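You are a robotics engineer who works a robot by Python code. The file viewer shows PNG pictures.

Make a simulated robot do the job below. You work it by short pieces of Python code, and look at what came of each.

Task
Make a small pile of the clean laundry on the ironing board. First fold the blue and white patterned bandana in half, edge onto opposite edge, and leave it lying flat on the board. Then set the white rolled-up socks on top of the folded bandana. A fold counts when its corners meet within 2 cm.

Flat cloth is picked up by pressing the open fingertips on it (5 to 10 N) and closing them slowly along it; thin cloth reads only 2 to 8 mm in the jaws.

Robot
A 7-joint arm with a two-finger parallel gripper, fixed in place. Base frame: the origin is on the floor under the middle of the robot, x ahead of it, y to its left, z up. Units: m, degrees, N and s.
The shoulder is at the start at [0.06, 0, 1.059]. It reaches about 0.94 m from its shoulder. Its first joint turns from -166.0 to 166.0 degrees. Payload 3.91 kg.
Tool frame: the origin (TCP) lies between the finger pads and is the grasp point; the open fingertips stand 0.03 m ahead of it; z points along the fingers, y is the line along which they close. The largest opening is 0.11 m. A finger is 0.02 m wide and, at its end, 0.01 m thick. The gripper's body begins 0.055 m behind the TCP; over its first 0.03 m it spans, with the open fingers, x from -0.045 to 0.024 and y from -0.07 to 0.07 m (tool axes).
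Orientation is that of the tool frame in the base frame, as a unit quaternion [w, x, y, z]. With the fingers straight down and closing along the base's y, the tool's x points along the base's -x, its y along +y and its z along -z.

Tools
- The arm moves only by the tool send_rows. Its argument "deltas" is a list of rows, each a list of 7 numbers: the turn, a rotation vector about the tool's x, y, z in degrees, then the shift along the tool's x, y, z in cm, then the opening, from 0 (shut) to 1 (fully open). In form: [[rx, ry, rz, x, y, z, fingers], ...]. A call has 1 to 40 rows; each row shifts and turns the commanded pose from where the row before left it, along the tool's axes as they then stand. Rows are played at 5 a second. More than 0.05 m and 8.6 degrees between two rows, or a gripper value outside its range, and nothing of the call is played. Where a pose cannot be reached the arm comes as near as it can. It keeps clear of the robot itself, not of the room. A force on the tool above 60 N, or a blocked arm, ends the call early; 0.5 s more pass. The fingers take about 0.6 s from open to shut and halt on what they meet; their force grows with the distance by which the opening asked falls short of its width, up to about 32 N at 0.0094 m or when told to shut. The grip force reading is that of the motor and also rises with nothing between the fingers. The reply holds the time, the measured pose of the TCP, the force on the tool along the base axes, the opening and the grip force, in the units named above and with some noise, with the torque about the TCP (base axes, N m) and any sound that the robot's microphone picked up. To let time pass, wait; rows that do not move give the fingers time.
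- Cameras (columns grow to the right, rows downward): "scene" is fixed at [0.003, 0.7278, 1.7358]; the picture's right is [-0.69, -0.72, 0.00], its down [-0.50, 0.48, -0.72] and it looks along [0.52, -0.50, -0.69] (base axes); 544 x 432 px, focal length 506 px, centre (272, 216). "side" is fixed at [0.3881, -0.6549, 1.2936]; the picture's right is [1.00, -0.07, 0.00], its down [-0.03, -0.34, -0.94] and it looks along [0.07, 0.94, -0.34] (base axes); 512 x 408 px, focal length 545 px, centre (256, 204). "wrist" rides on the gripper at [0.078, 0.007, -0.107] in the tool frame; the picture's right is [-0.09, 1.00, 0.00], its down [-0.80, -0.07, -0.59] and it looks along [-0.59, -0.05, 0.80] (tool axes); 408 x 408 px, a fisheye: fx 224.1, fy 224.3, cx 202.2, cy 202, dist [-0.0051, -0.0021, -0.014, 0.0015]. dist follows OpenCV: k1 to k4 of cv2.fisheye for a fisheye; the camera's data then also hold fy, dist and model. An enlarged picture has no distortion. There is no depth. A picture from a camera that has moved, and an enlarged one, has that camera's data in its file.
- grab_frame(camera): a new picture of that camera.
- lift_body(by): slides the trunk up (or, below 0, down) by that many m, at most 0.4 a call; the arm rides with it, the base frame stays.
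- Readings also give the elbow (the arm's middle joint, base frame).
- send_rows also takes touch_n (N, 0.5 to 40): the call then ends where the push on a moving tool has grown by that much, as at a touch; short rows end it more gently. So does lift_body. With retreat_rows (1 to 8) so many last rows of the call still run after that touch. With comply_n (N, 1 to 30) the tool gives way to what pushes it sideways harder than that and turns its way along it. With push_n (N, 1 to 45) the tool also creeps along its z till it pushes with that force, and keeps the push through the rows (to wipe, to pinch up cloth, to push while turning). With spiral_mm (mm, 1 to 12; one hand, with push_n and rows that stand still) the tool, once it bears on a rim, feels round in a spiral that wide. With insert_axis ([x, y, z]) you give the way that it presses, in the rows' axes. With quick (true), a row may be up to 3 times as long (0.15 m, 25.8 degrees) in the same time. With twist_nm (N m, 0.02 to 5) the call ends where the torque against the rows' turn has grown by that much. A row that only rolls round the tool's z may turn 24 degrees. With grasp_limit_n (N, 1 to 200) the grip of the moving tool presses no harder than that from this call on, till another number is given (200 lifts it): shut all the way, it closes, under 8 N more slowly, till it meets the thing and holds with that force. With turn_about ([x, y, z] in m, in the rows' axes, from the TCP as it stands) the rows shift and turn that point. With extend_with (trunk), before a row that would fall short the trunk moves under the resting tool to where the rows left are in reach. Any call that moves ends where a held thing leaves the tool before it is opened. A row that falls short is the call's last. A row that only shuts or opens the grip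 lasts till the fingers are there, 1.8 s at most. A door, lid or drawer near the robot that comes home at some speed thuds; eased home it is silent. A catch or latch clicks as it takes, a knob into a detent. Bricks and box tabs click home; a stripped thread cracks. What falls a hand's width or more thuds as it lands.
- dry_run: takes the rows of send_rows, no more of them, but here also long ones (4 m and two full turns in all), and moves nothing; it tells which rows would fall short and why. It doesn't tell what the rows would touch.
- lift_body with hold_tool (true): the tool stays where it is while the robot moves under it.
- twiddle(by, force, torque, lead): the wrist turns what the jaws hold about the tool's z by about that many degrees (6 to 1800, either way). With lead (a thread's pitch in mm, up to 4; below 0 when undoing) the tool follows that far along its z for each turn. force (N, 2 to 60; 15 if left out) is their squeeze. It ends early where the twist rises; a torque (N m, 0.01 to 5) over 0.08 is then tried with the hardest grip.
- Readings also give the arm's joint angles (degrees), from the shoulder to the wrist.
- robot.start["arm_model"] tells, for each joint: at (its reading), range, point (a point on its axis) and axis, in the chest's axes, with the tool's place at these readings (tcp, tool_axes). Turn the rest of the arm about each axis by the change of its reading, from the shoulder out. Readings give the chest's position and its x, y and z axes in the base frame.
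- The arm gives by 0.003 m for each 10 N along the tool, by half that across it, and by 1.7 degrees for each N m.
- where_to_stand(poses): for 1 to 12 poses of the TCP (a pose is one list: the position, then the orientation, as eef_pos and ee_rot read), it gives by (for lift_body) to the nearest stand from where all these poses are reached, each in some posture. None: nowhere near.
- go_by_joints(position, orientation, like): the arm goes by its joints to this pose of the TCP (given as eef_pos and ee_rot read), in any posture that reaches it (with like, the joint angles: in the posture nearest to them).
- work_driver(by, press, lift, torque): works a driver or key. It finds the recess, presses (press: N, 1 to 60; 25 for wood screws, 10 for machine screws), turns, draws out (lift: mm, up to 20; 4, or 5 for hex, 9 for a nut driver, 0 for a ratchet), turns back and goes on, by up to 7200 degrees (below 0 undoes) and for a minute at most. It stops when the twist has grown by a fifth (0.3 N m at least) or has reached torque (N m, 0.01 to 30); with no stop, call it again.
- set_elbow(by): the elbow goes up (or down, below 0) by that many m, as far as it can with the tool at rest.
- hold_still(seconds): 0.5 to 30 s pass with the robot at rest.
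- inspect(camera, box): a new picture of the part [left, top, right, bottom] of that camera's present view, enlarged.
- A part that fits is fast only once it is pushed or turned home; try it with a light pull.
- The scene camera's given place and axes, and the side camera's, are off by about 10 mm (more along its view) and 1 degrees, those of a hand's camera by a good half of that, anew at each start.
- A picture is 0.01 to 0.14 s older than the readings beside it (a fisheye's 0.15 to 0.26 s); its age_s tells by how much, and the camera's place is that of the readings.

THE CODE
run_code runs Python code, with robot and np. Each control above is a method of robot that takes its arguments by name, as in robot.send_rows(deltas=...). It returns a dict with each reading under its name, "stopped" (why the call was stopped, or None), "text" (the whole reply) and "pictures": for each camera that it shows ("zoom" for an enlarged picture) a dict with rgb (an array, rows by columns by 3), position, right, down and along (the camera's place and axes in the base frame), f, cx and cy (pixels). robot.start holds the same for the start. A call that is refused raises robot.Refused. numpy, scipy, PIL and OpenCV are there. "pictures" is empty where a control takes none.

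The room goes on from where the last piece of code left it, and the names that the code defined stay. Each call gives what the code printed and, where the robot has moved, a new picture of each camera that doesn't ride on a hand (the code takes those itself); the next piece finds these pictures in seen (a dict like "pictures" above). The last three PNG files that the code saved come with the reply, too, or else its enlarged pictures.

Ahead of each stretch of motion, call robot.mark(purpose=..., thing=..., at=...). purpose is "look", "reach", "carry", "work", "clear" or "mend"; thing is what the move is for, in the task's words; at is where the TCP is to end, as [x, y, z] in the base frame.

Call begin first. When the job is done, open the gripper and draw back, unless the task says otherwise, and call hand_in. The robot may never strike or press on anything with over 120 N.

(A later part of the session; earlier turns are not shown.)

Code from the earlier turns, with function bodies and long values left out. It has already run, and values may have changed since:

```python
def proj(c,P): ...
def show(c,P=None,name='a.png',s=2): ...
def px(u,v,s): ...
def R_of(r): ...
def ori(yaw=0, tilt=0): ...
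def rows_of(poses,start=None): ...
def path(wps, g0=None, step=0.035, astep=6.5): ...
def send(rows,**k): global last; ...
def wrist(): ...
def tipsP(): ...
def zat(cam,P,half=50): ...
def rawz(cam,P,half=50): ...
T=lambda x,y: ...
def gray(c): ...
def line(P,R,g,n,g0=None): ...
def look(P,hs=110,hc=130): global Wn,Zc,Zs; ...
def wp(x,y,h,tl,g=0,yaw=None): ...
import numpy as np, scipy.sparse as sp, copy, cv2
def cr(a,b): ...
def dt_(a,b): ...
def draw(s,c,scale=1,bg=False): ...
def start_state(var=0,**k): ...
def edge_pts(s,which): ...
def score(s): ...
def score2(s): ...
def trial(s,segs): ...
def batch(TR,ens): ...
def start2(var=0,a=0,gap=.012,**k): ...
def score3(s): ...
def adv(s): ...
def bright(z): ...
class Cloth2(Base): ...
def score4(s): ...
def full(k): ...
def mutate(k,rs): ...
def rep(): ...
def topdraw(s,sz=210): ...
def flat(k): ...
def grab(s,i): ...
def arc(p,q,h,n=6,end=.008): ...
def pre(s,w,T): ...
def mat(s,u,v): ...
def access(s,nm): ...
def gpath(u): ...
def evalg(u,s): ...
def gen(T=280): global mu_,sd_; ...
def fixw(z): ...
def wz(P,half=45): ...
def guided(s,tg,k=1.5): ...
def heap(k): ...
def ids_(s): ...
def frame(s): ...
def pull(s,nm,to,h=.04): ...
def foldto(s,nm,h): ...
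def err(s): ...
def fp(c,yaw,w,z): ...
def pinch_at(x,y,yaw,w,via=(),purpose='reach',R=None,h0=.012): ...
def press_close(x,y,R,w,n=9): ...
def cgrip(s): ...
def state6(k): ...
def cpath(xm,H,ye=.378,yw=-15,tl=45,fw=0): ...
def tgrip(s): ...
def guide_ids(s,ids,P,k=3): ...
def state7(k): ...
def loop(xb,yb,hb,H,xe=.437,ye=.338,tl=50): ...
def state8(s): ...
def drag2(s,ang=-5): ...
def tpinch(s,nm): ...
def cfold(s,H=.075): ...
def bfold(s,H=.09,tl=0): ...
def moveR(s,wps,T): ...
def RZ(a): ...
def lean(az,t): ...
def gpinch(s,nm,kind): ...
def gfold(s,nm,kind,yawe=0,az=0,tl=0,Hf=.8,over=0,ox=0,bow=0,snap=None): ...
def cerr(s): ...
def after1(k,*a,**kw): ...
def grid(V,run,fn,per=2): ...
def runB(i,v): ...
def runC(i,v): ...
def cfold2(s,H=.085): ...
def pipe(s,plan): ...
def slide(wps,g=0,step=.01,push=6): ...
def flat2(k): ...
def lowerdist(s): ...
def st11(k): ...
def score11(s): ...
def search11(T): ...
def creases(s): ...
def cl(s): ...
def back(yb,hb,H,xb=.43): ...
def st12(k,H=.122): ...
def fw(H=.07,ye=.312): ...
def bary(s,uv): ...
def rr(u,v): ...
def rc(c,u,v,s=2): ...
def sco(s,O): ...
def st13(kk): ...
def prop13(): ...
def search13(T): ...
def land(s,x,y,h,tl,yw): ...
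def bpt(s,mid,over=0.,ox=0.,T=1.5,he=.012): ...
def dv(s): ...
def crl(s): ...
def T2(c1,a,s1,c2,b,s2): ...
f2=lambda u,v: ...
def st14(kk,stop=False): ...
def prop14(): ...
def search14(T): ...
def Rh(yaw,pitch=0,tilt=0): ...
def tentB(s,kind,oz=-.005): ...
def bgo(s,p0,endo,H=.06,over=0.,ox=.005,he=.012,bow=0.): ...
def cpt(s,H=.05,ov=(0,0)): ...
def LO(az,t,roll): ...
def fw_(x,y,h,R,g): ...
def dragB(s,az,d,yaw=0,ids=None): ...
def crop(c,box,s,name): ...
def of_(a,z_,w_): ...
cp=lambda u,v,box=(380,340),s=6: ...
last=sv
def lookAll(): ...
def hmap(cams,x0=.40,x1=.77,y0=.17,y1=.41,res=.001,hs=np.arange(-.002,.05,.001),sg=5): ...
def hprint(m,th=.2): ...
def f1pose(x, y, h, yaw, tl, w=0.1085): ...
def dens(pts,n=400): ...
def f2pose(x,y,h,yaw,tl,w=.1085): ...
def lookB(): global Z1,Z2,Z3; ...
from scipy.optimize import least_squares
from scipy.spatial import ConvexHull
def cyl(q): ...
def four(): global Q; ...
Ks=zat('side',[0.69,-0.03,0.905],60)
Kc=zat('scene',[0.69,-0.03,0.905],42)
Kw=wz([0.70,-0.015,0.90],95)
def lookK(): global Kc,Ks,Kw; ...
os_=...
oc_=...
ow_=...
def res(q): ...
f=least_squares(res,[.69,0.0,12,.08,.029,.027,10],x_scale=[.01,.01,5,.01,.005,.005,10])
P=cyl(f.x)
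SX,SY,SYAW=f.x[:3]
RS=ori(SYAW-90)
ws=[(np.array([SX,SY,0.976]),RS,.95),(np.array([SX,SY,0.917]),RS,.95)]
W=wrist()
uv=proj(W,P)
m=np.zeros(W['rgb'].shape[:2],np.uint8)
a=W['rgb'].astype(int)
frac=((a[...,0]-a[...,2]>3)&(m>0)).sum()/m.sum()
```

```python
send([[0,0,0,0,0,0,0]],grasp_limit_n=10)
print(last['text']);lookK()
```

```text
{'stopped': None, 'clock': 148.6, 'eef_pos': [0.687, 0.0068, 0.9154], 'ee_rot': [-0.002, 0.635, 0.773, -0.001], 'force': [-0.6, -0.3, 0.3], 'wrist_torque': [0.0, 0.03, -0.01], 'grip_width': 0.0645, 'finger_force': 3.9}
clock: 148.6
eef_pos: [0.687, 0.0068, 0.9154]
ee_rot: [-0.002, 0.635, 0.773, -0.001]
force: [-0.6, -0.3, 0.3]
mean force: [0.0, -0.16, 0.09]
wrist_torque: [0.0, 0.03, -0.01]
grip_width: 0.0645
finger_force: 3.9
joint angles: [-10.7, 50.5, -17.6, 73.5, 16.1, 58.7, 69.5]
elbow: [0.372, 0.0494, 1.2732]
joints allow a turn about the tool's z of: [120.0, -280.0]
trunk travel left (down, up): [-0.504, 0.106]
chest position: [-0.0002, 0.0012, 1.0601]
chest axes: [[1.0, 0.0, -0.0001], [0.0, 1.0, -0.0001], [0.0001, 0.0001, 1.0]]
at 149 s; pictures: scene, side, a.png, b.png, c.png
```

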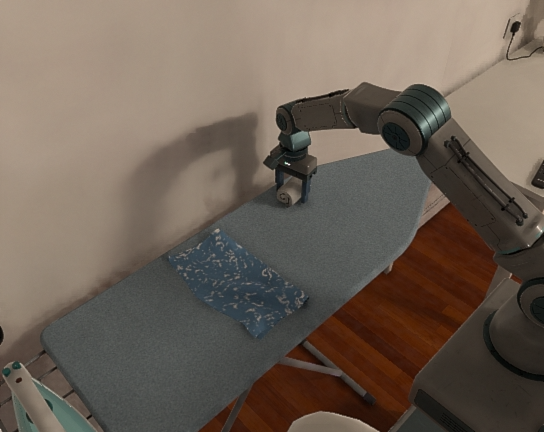

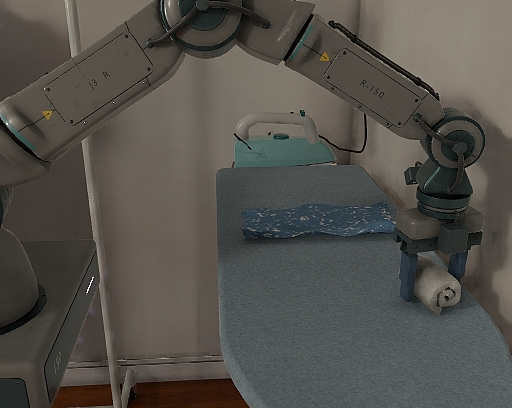

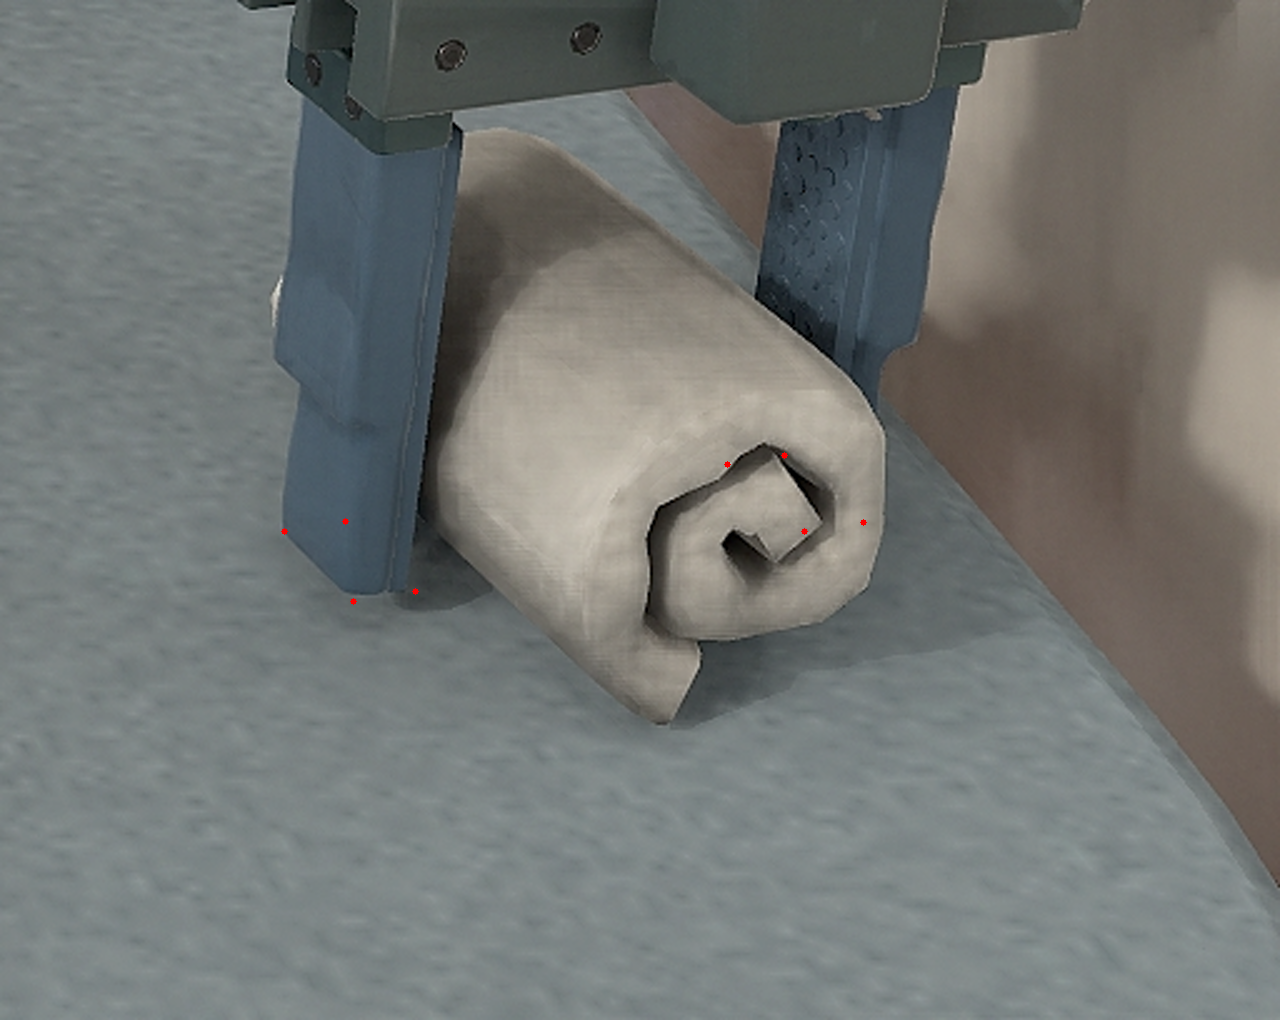

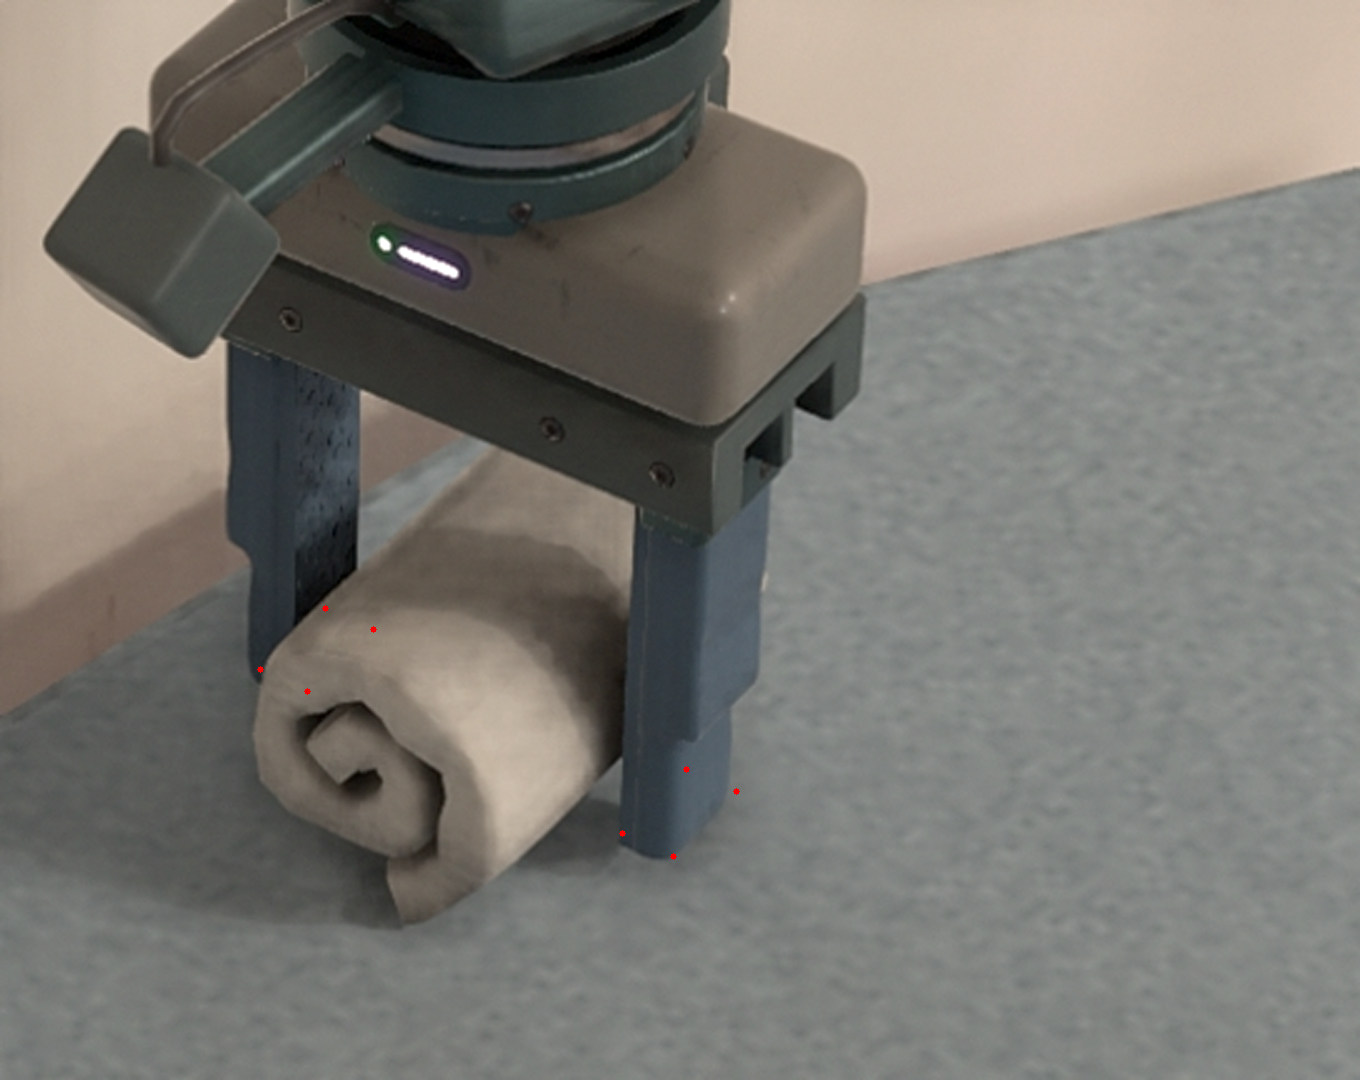

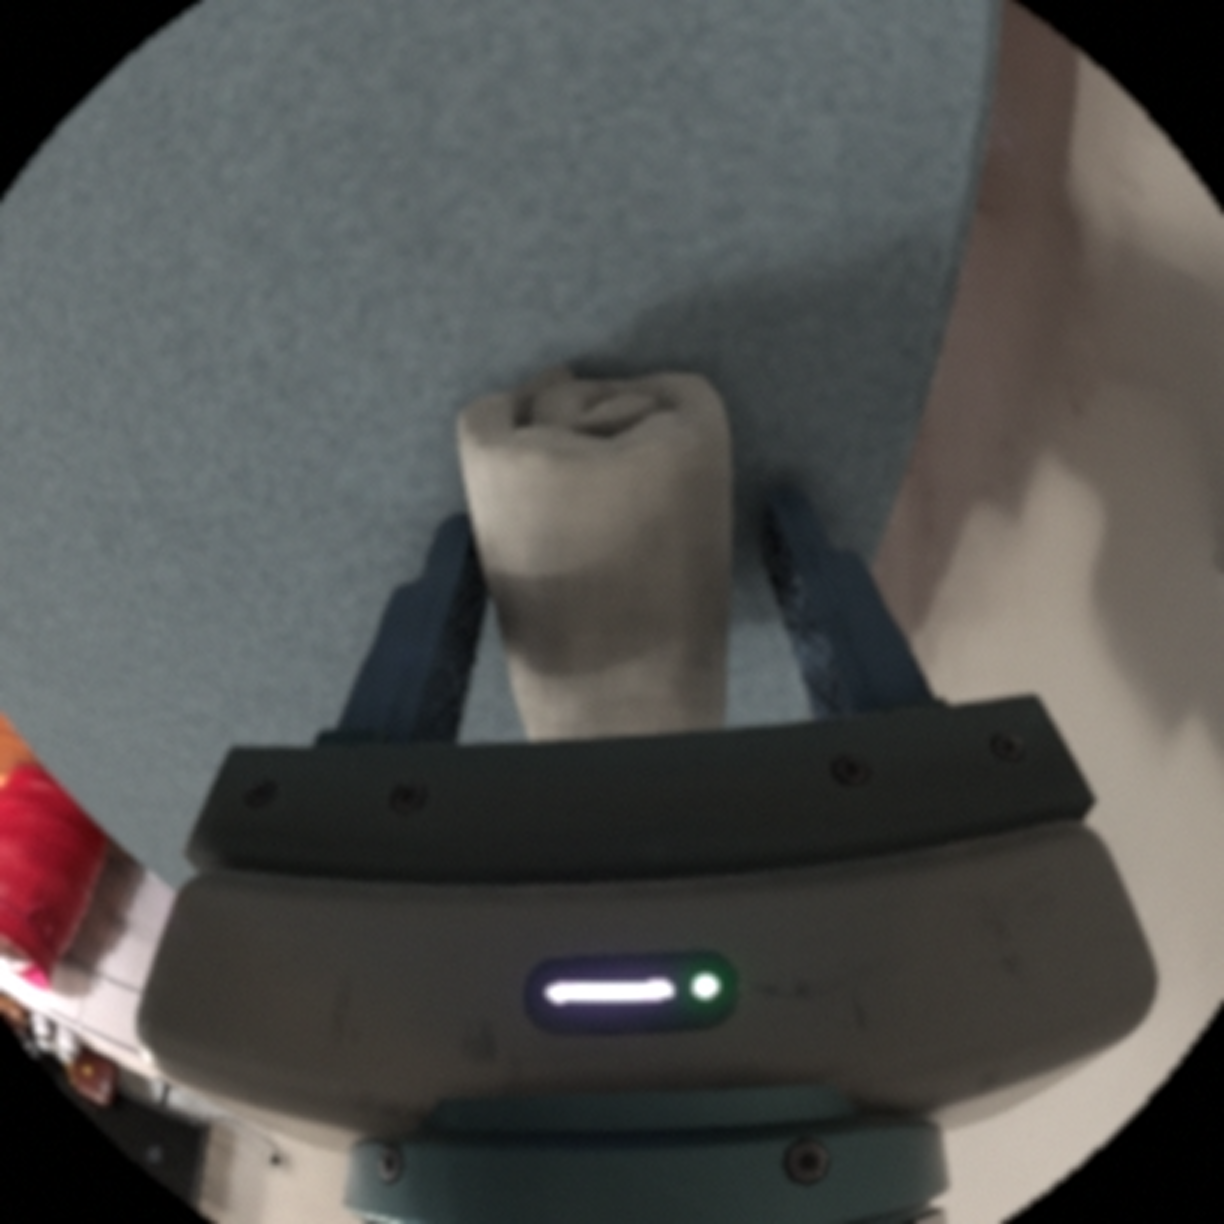

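```python
send([[0,0,0,0,0,0,0]]*3)
show(wrist(),None,'a.png',2)
```

```text
{'stopped': None, 'clock': 149.7, 'eef_pos': [0.6869, 0.0067, 0.9155], 'ee_rot': [-0.002, 0.635, 0.773, 0.003], 'force': [-0.2, 0.8, 0.4], 'wrist_torque': [-0.05, 0.0, 0.01], 'grip_width': 0.0565, 'finger_force': 6.6}
at 150 s; pictures: scene, side, a.png
```

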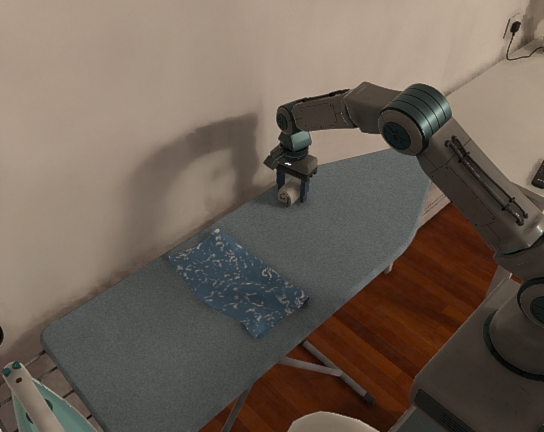

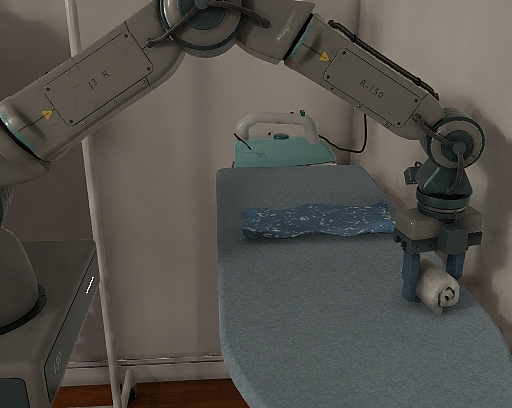

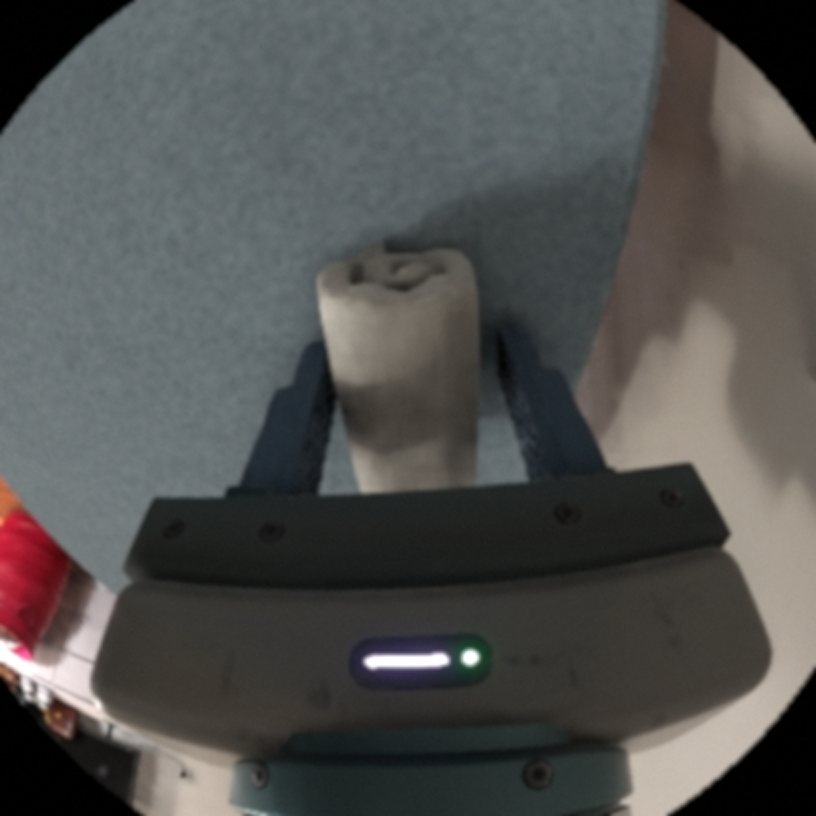

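```python
RP=ori(-84)
ws=[(np.array([0.685,0.012,0.955]),RS,0),(np.array([0.65,0.14,0.985]),ori(-81),0),(np.array([0.603,0.275,0.968]),RP,0),(np.array([0.599,0.287,0.940]),RP,0)]
rows=rows_of(path(ws,g0=0,step=.03))
d=robot.dry_run(deltas=rows);print(d['text'],len(rows))
if 'every row is in reach' in d['text']:
    robot.mark(purpose="carry",thing="white rolled-up socks",at=[0.599,0.287,0.919])
    send(rows)
    lookAll()
```

```text
every row is in reach 14
{'stopped': None, 'clock': 153.1, 'eef_pos': [0.5998, 0.2882, 0.9388], 'ee_rot': [-0.002, 0.669, 0.744, -0.003], 'force': [-0.5, -0.6, -1.3], 'wrist_torque': [-0.02, -0.01, 0.01], 'grip_width': 0.0486, 'finger_force': 8.0}
at 153 s; pictures: scene, side, a.png, b.png, c.png
```

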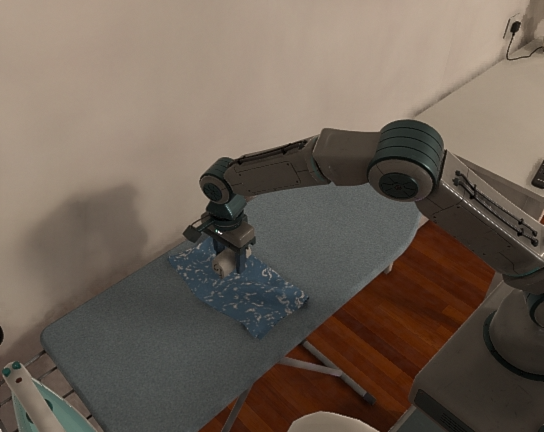

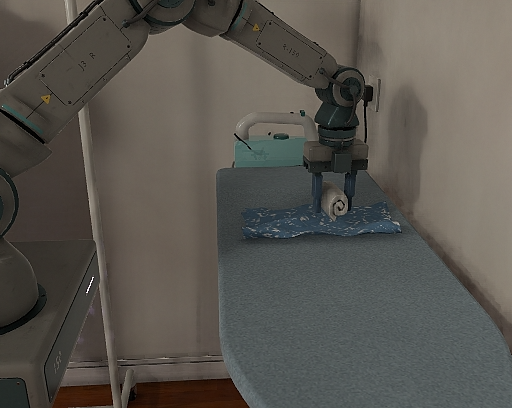

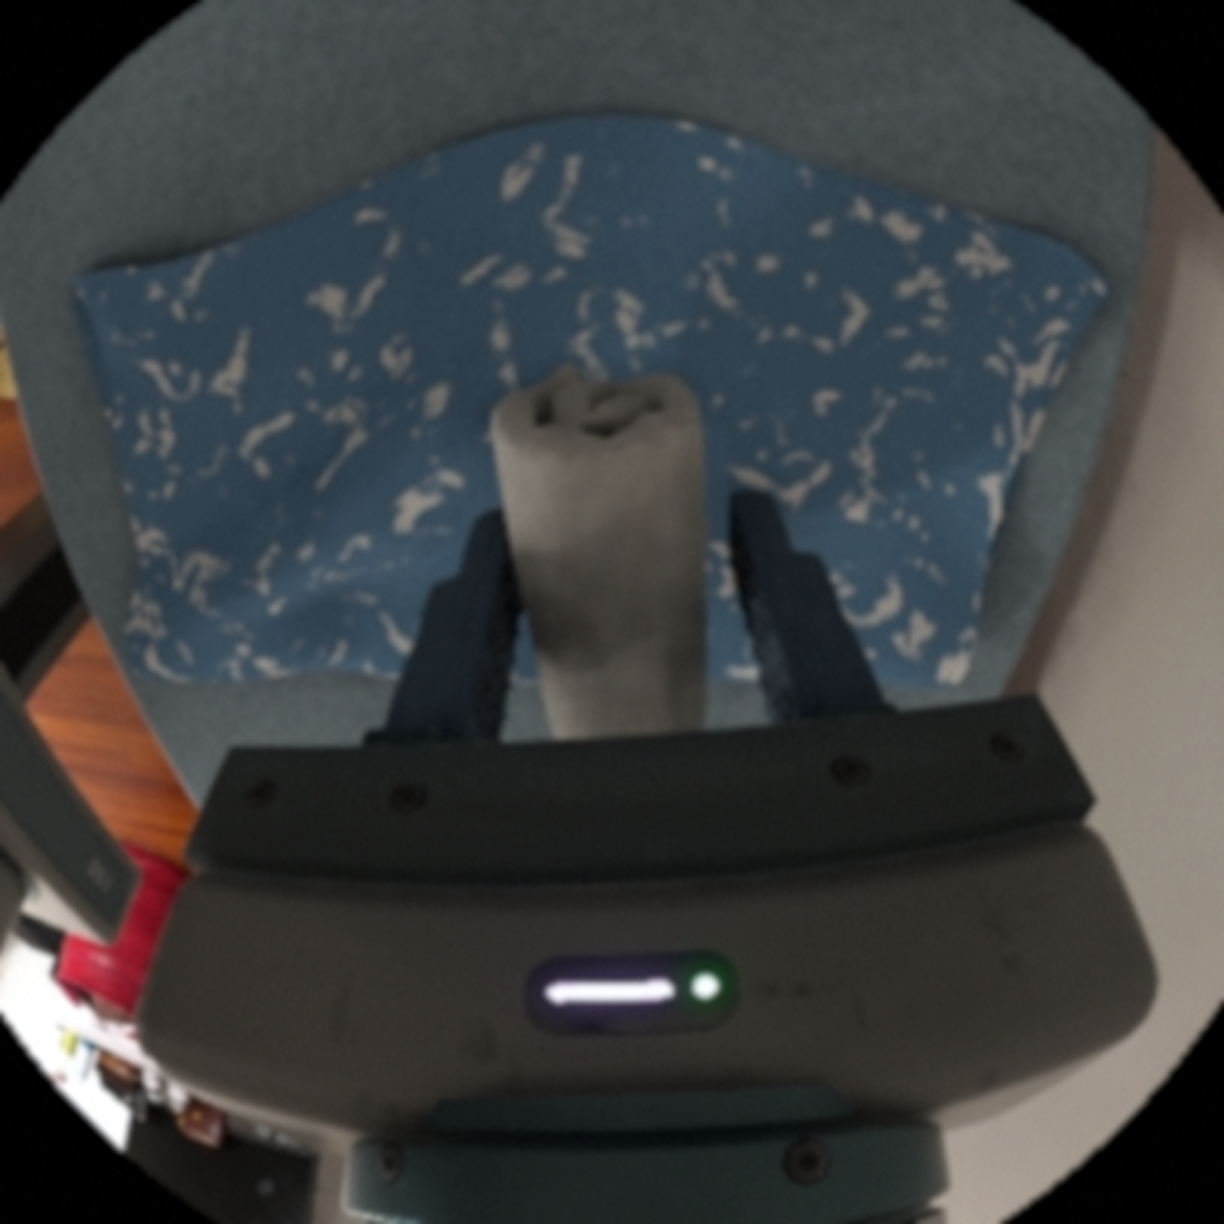

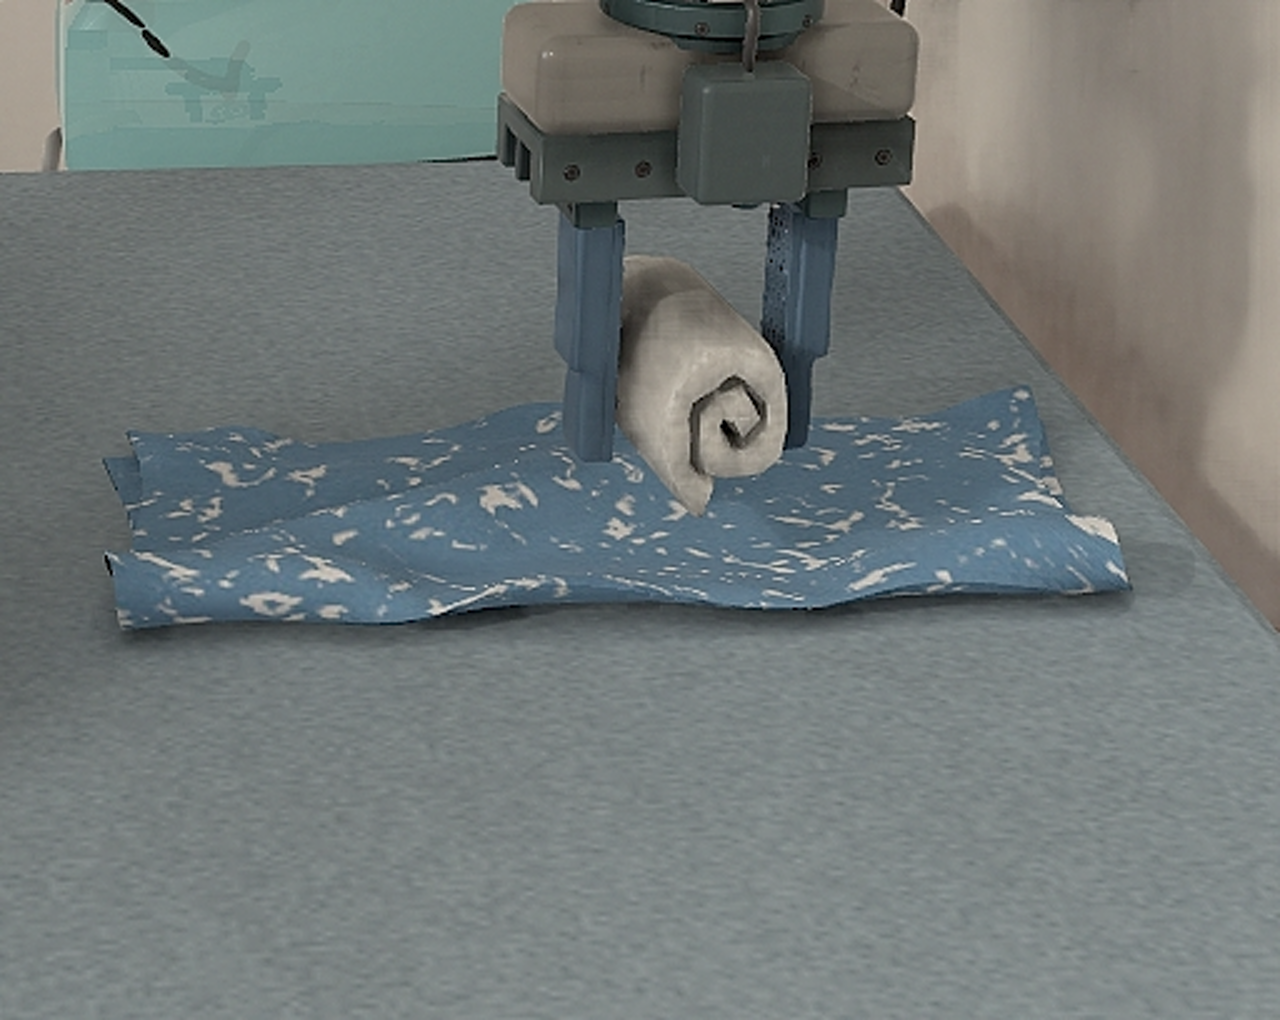

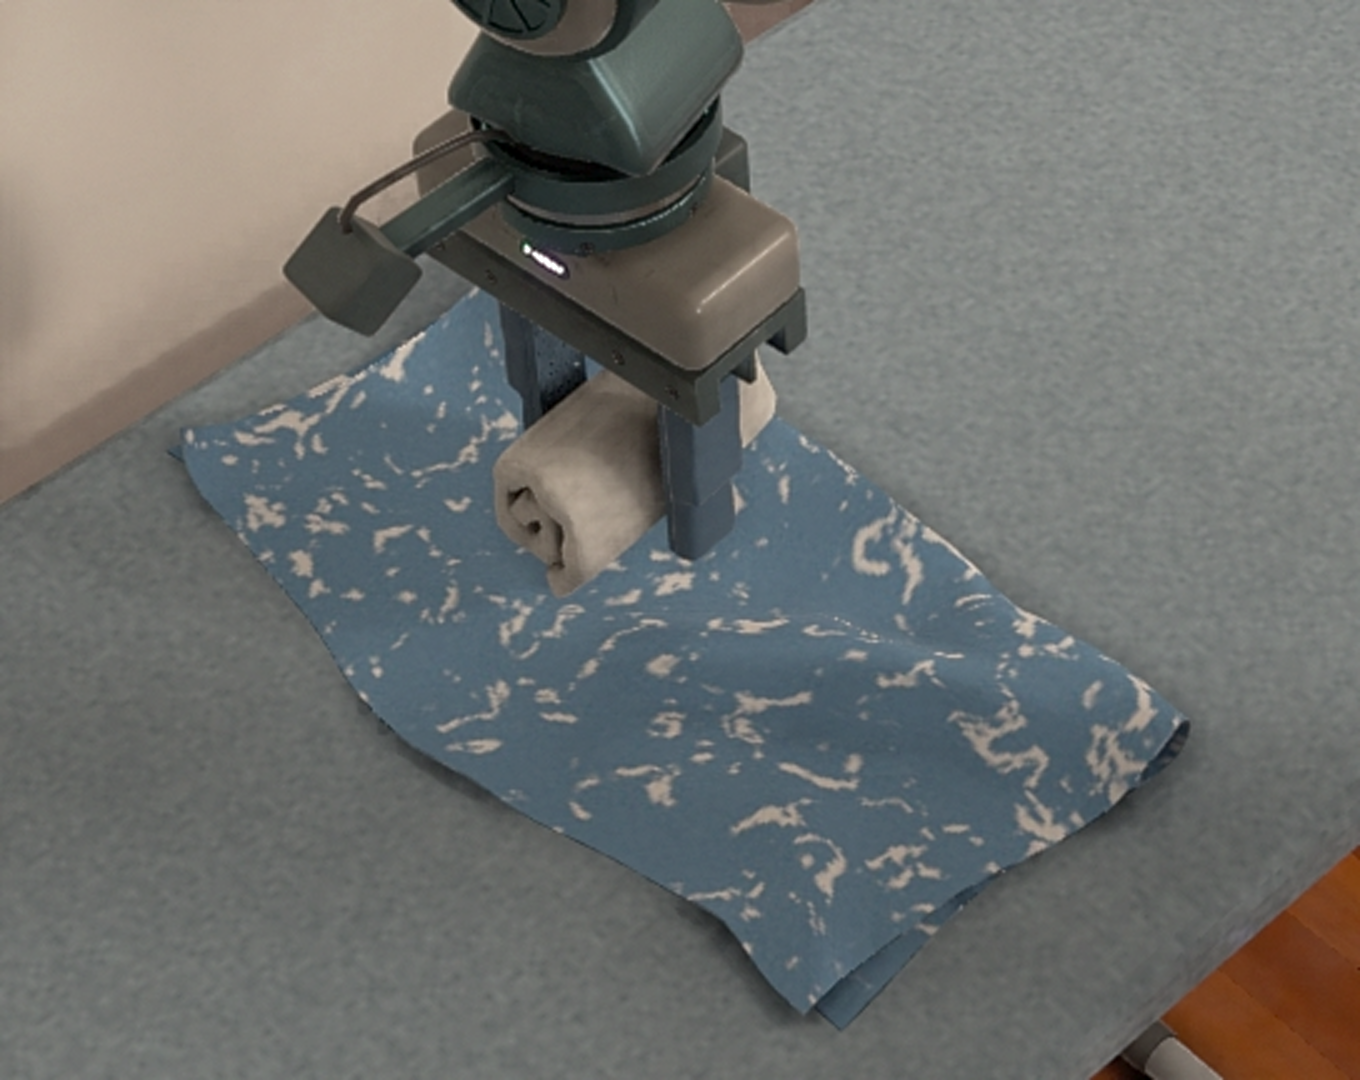

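```python
send(rows_of(line([0.599,0.287,0.9175],RP,0,5)),touch_n=2)
lookAll()
```

```text
{'stopped': None, 'clock': 154.4, 'eef_pos': [0.5997, 0.287, 0.9181], 'ee_rot': [0.002, 0.668, 0.744, 0.001], 'force': [0.1, -0.7, 0.5], 'wrist_torque': [0.01, -0.01, -0.02], 'grip_width': 0.0486, 'finger_force': 7.7}
at 154 s; pictures: scene, side, a.png, b.png, c.png
```

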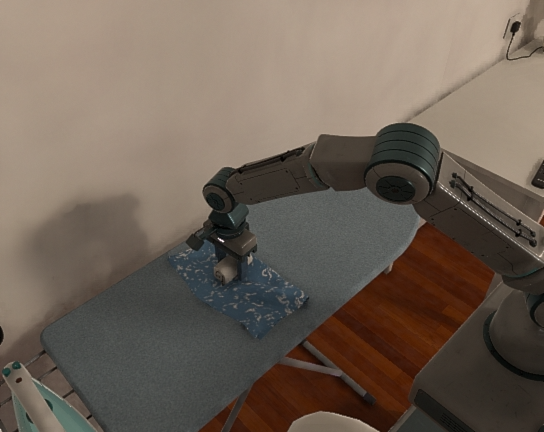

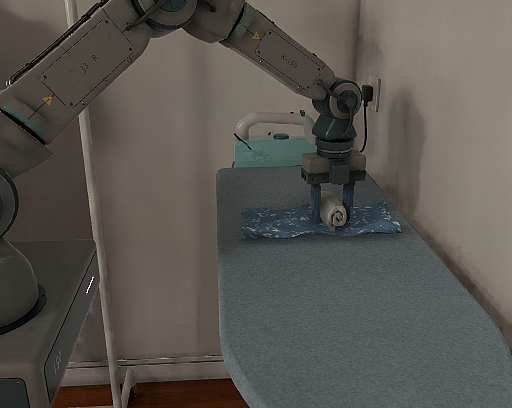

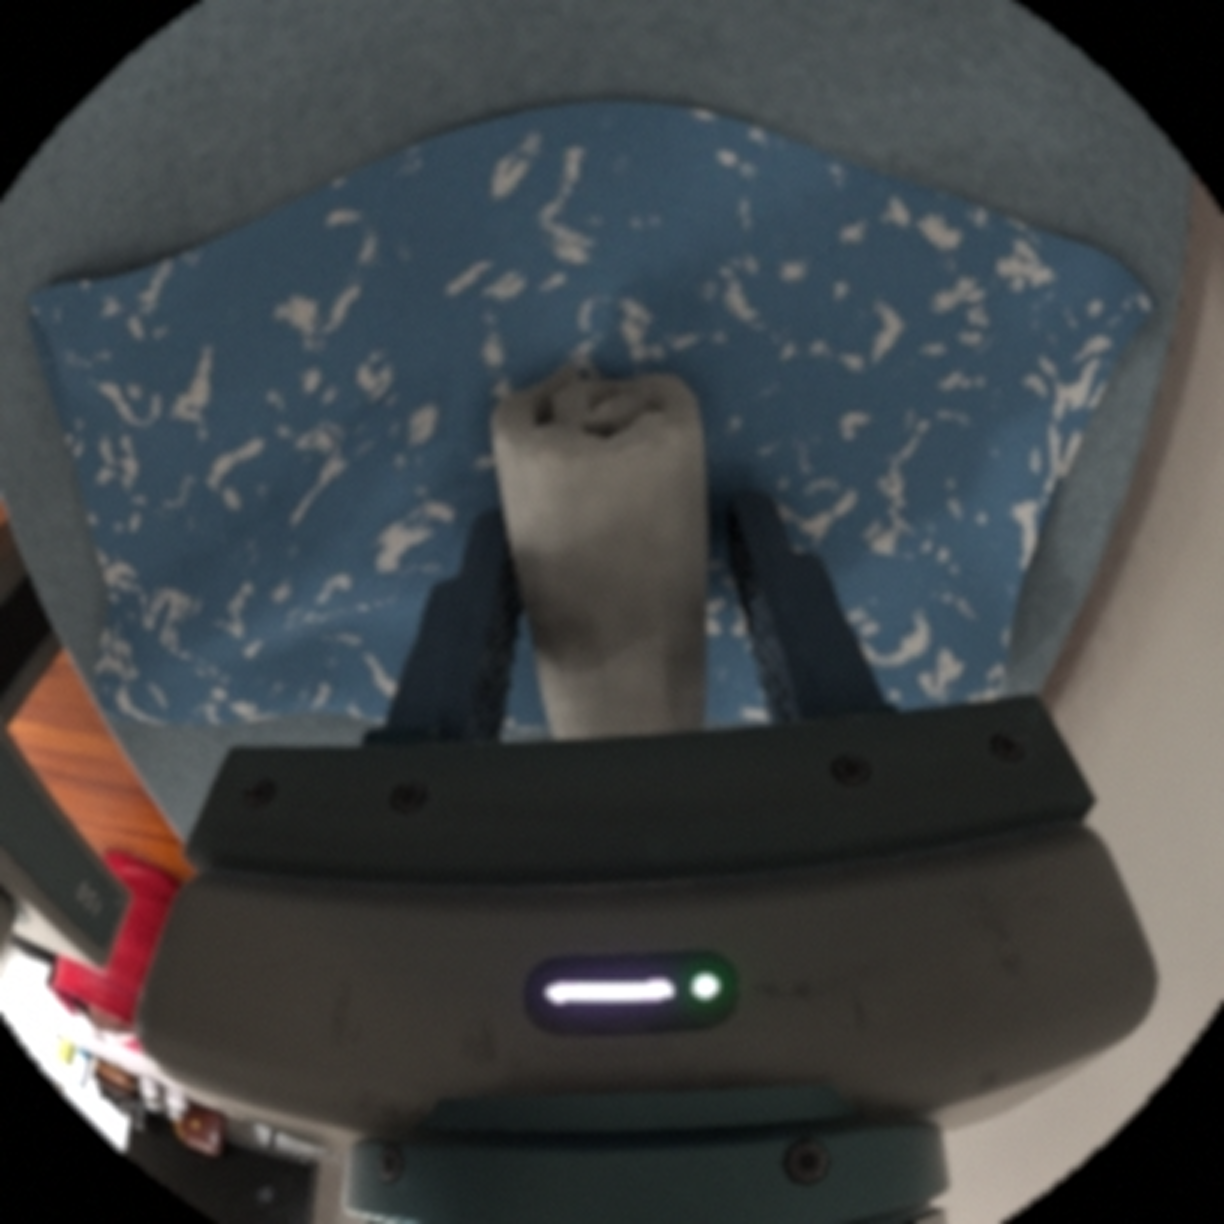

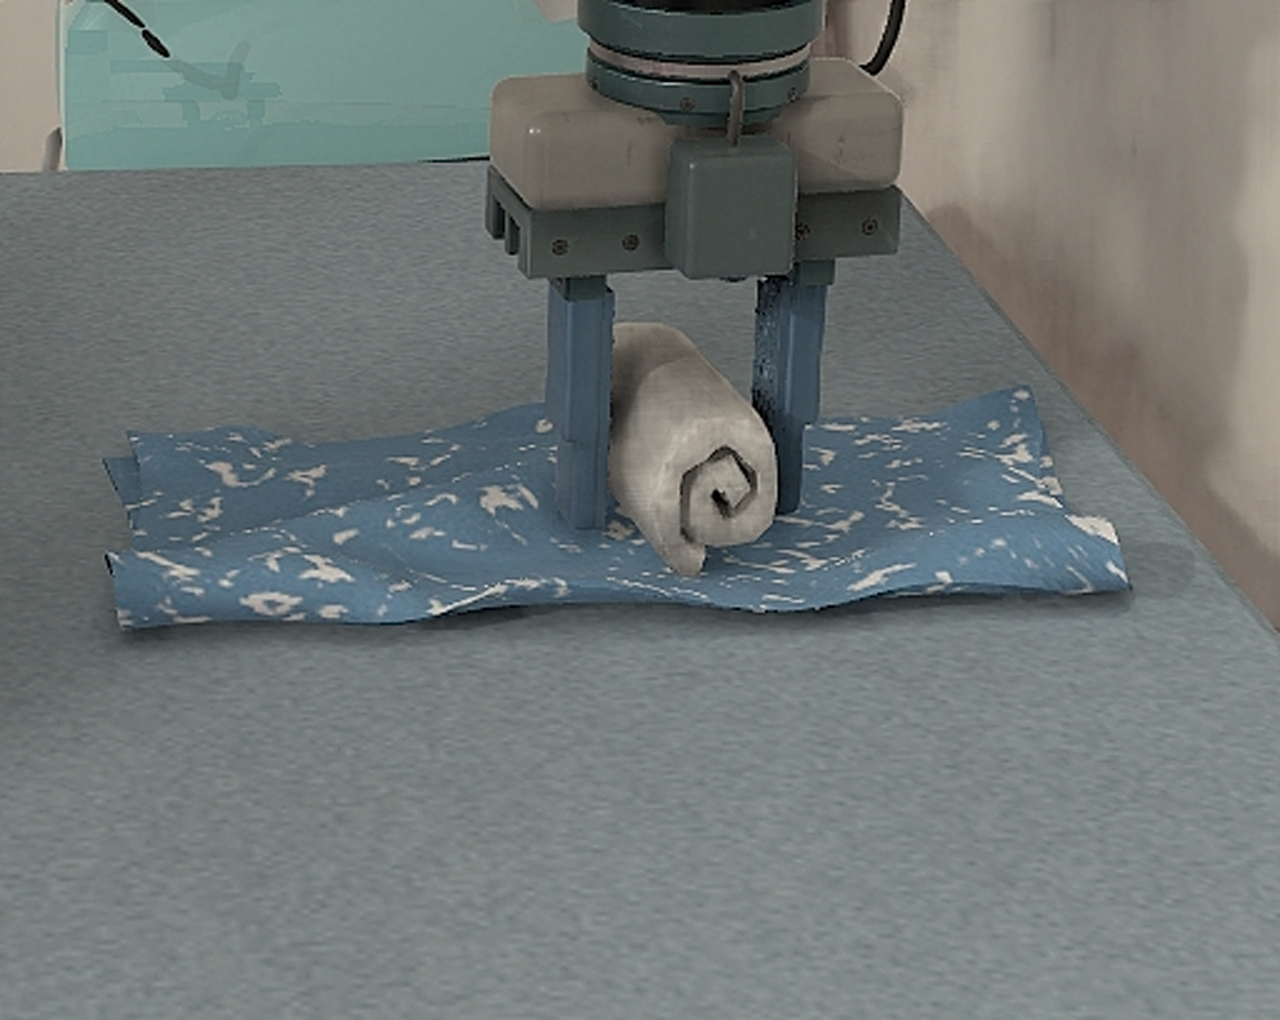

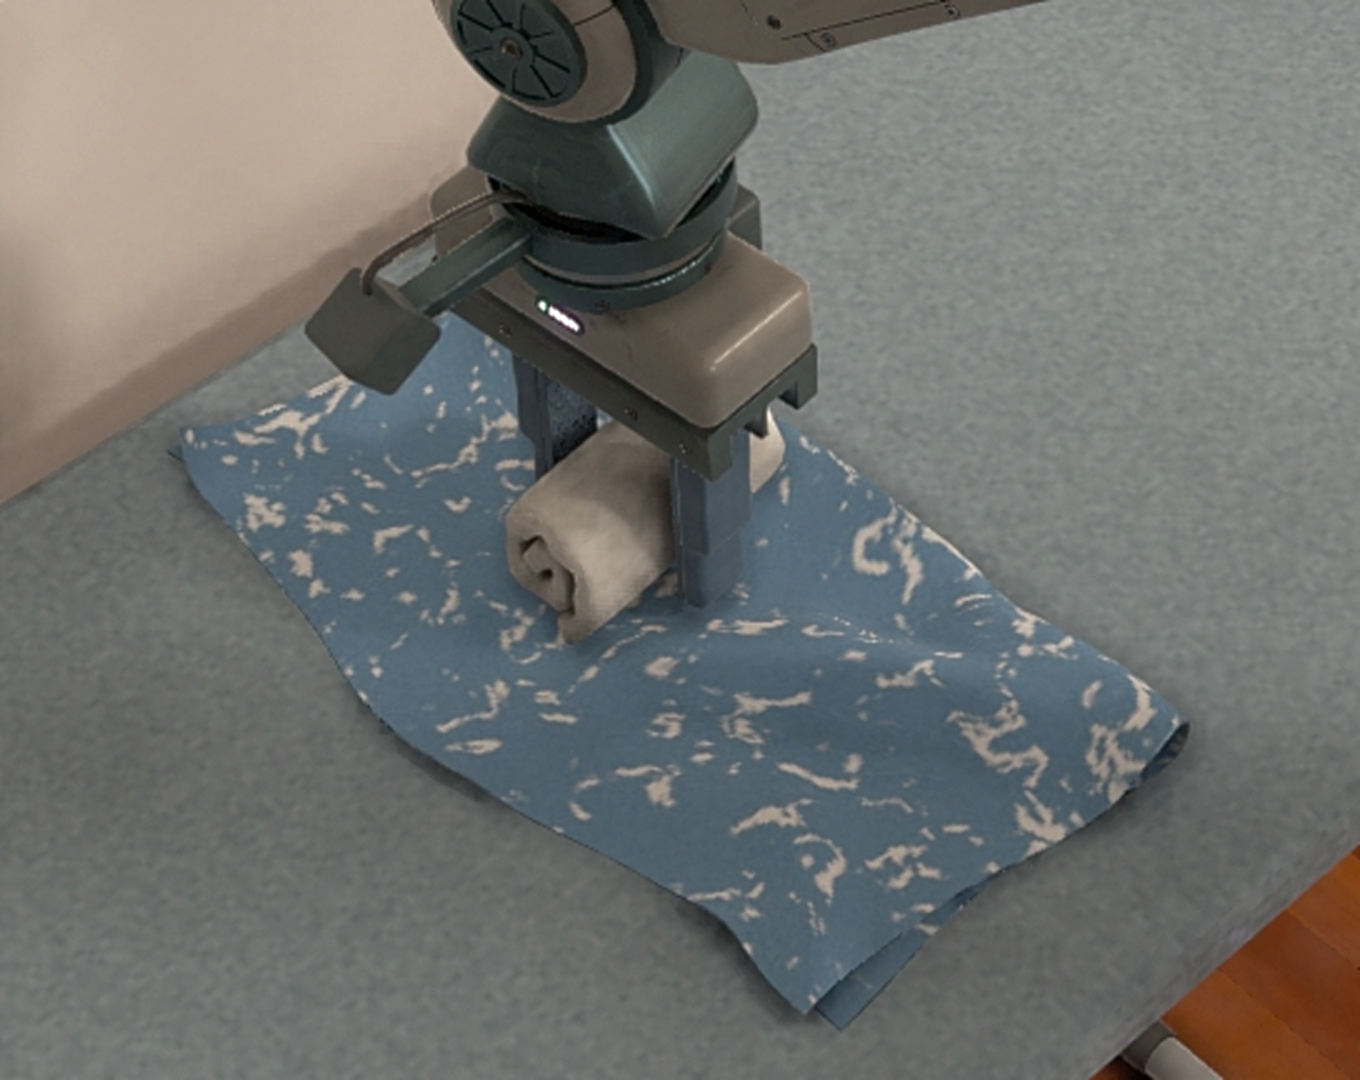

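```python
robot.mark(purpose="clear",thing="white rolled-up socks",at=[0.54,0.22,1.10])
send([[0,0,0,0,0,0,g] for g in(.5,.6,.7,.8)])
if last['grip_width']>.082:
    p0=np.array(last['eef_pos'])
    rows=rows_of(path([(p0+[0,0,.02],RP,.9),(p0+[0,0,.085],RP,1),(np.array([0.54,0.22,1.10]),RP,1)],g0=.8,step=.03))
    send(rows)
lookAll()
```

```text
{'stopped': None, 'clock': 155.6, 'eef_pos': [0.5994, 0.2869, 0.9179], 'ee_rot': [0.003, 0.669, 0.744, 0.002], 'force': [-0.6, 0.1, 0.4], 'wrist_torque': [-0.02, 0.02, 0.03], 'grip_width': 0.0876, 'finger_force': 0.1}
{'stopped': None, 'clock': 158.0, 'eef_pos': [0.5363, 0.2206, 1.0997], 'ee_rot': [0.0, 0.669, 0.743, 0.0], 'force': [-1.2, -0.4, 0.1], 'wrist_torque': [0.02, 0.0, -0.01], 'grip_width': 0.1099, 'finger_force': 0.0}
at 158 s; pictures: scene, side, a.png, b.png, c.png
```

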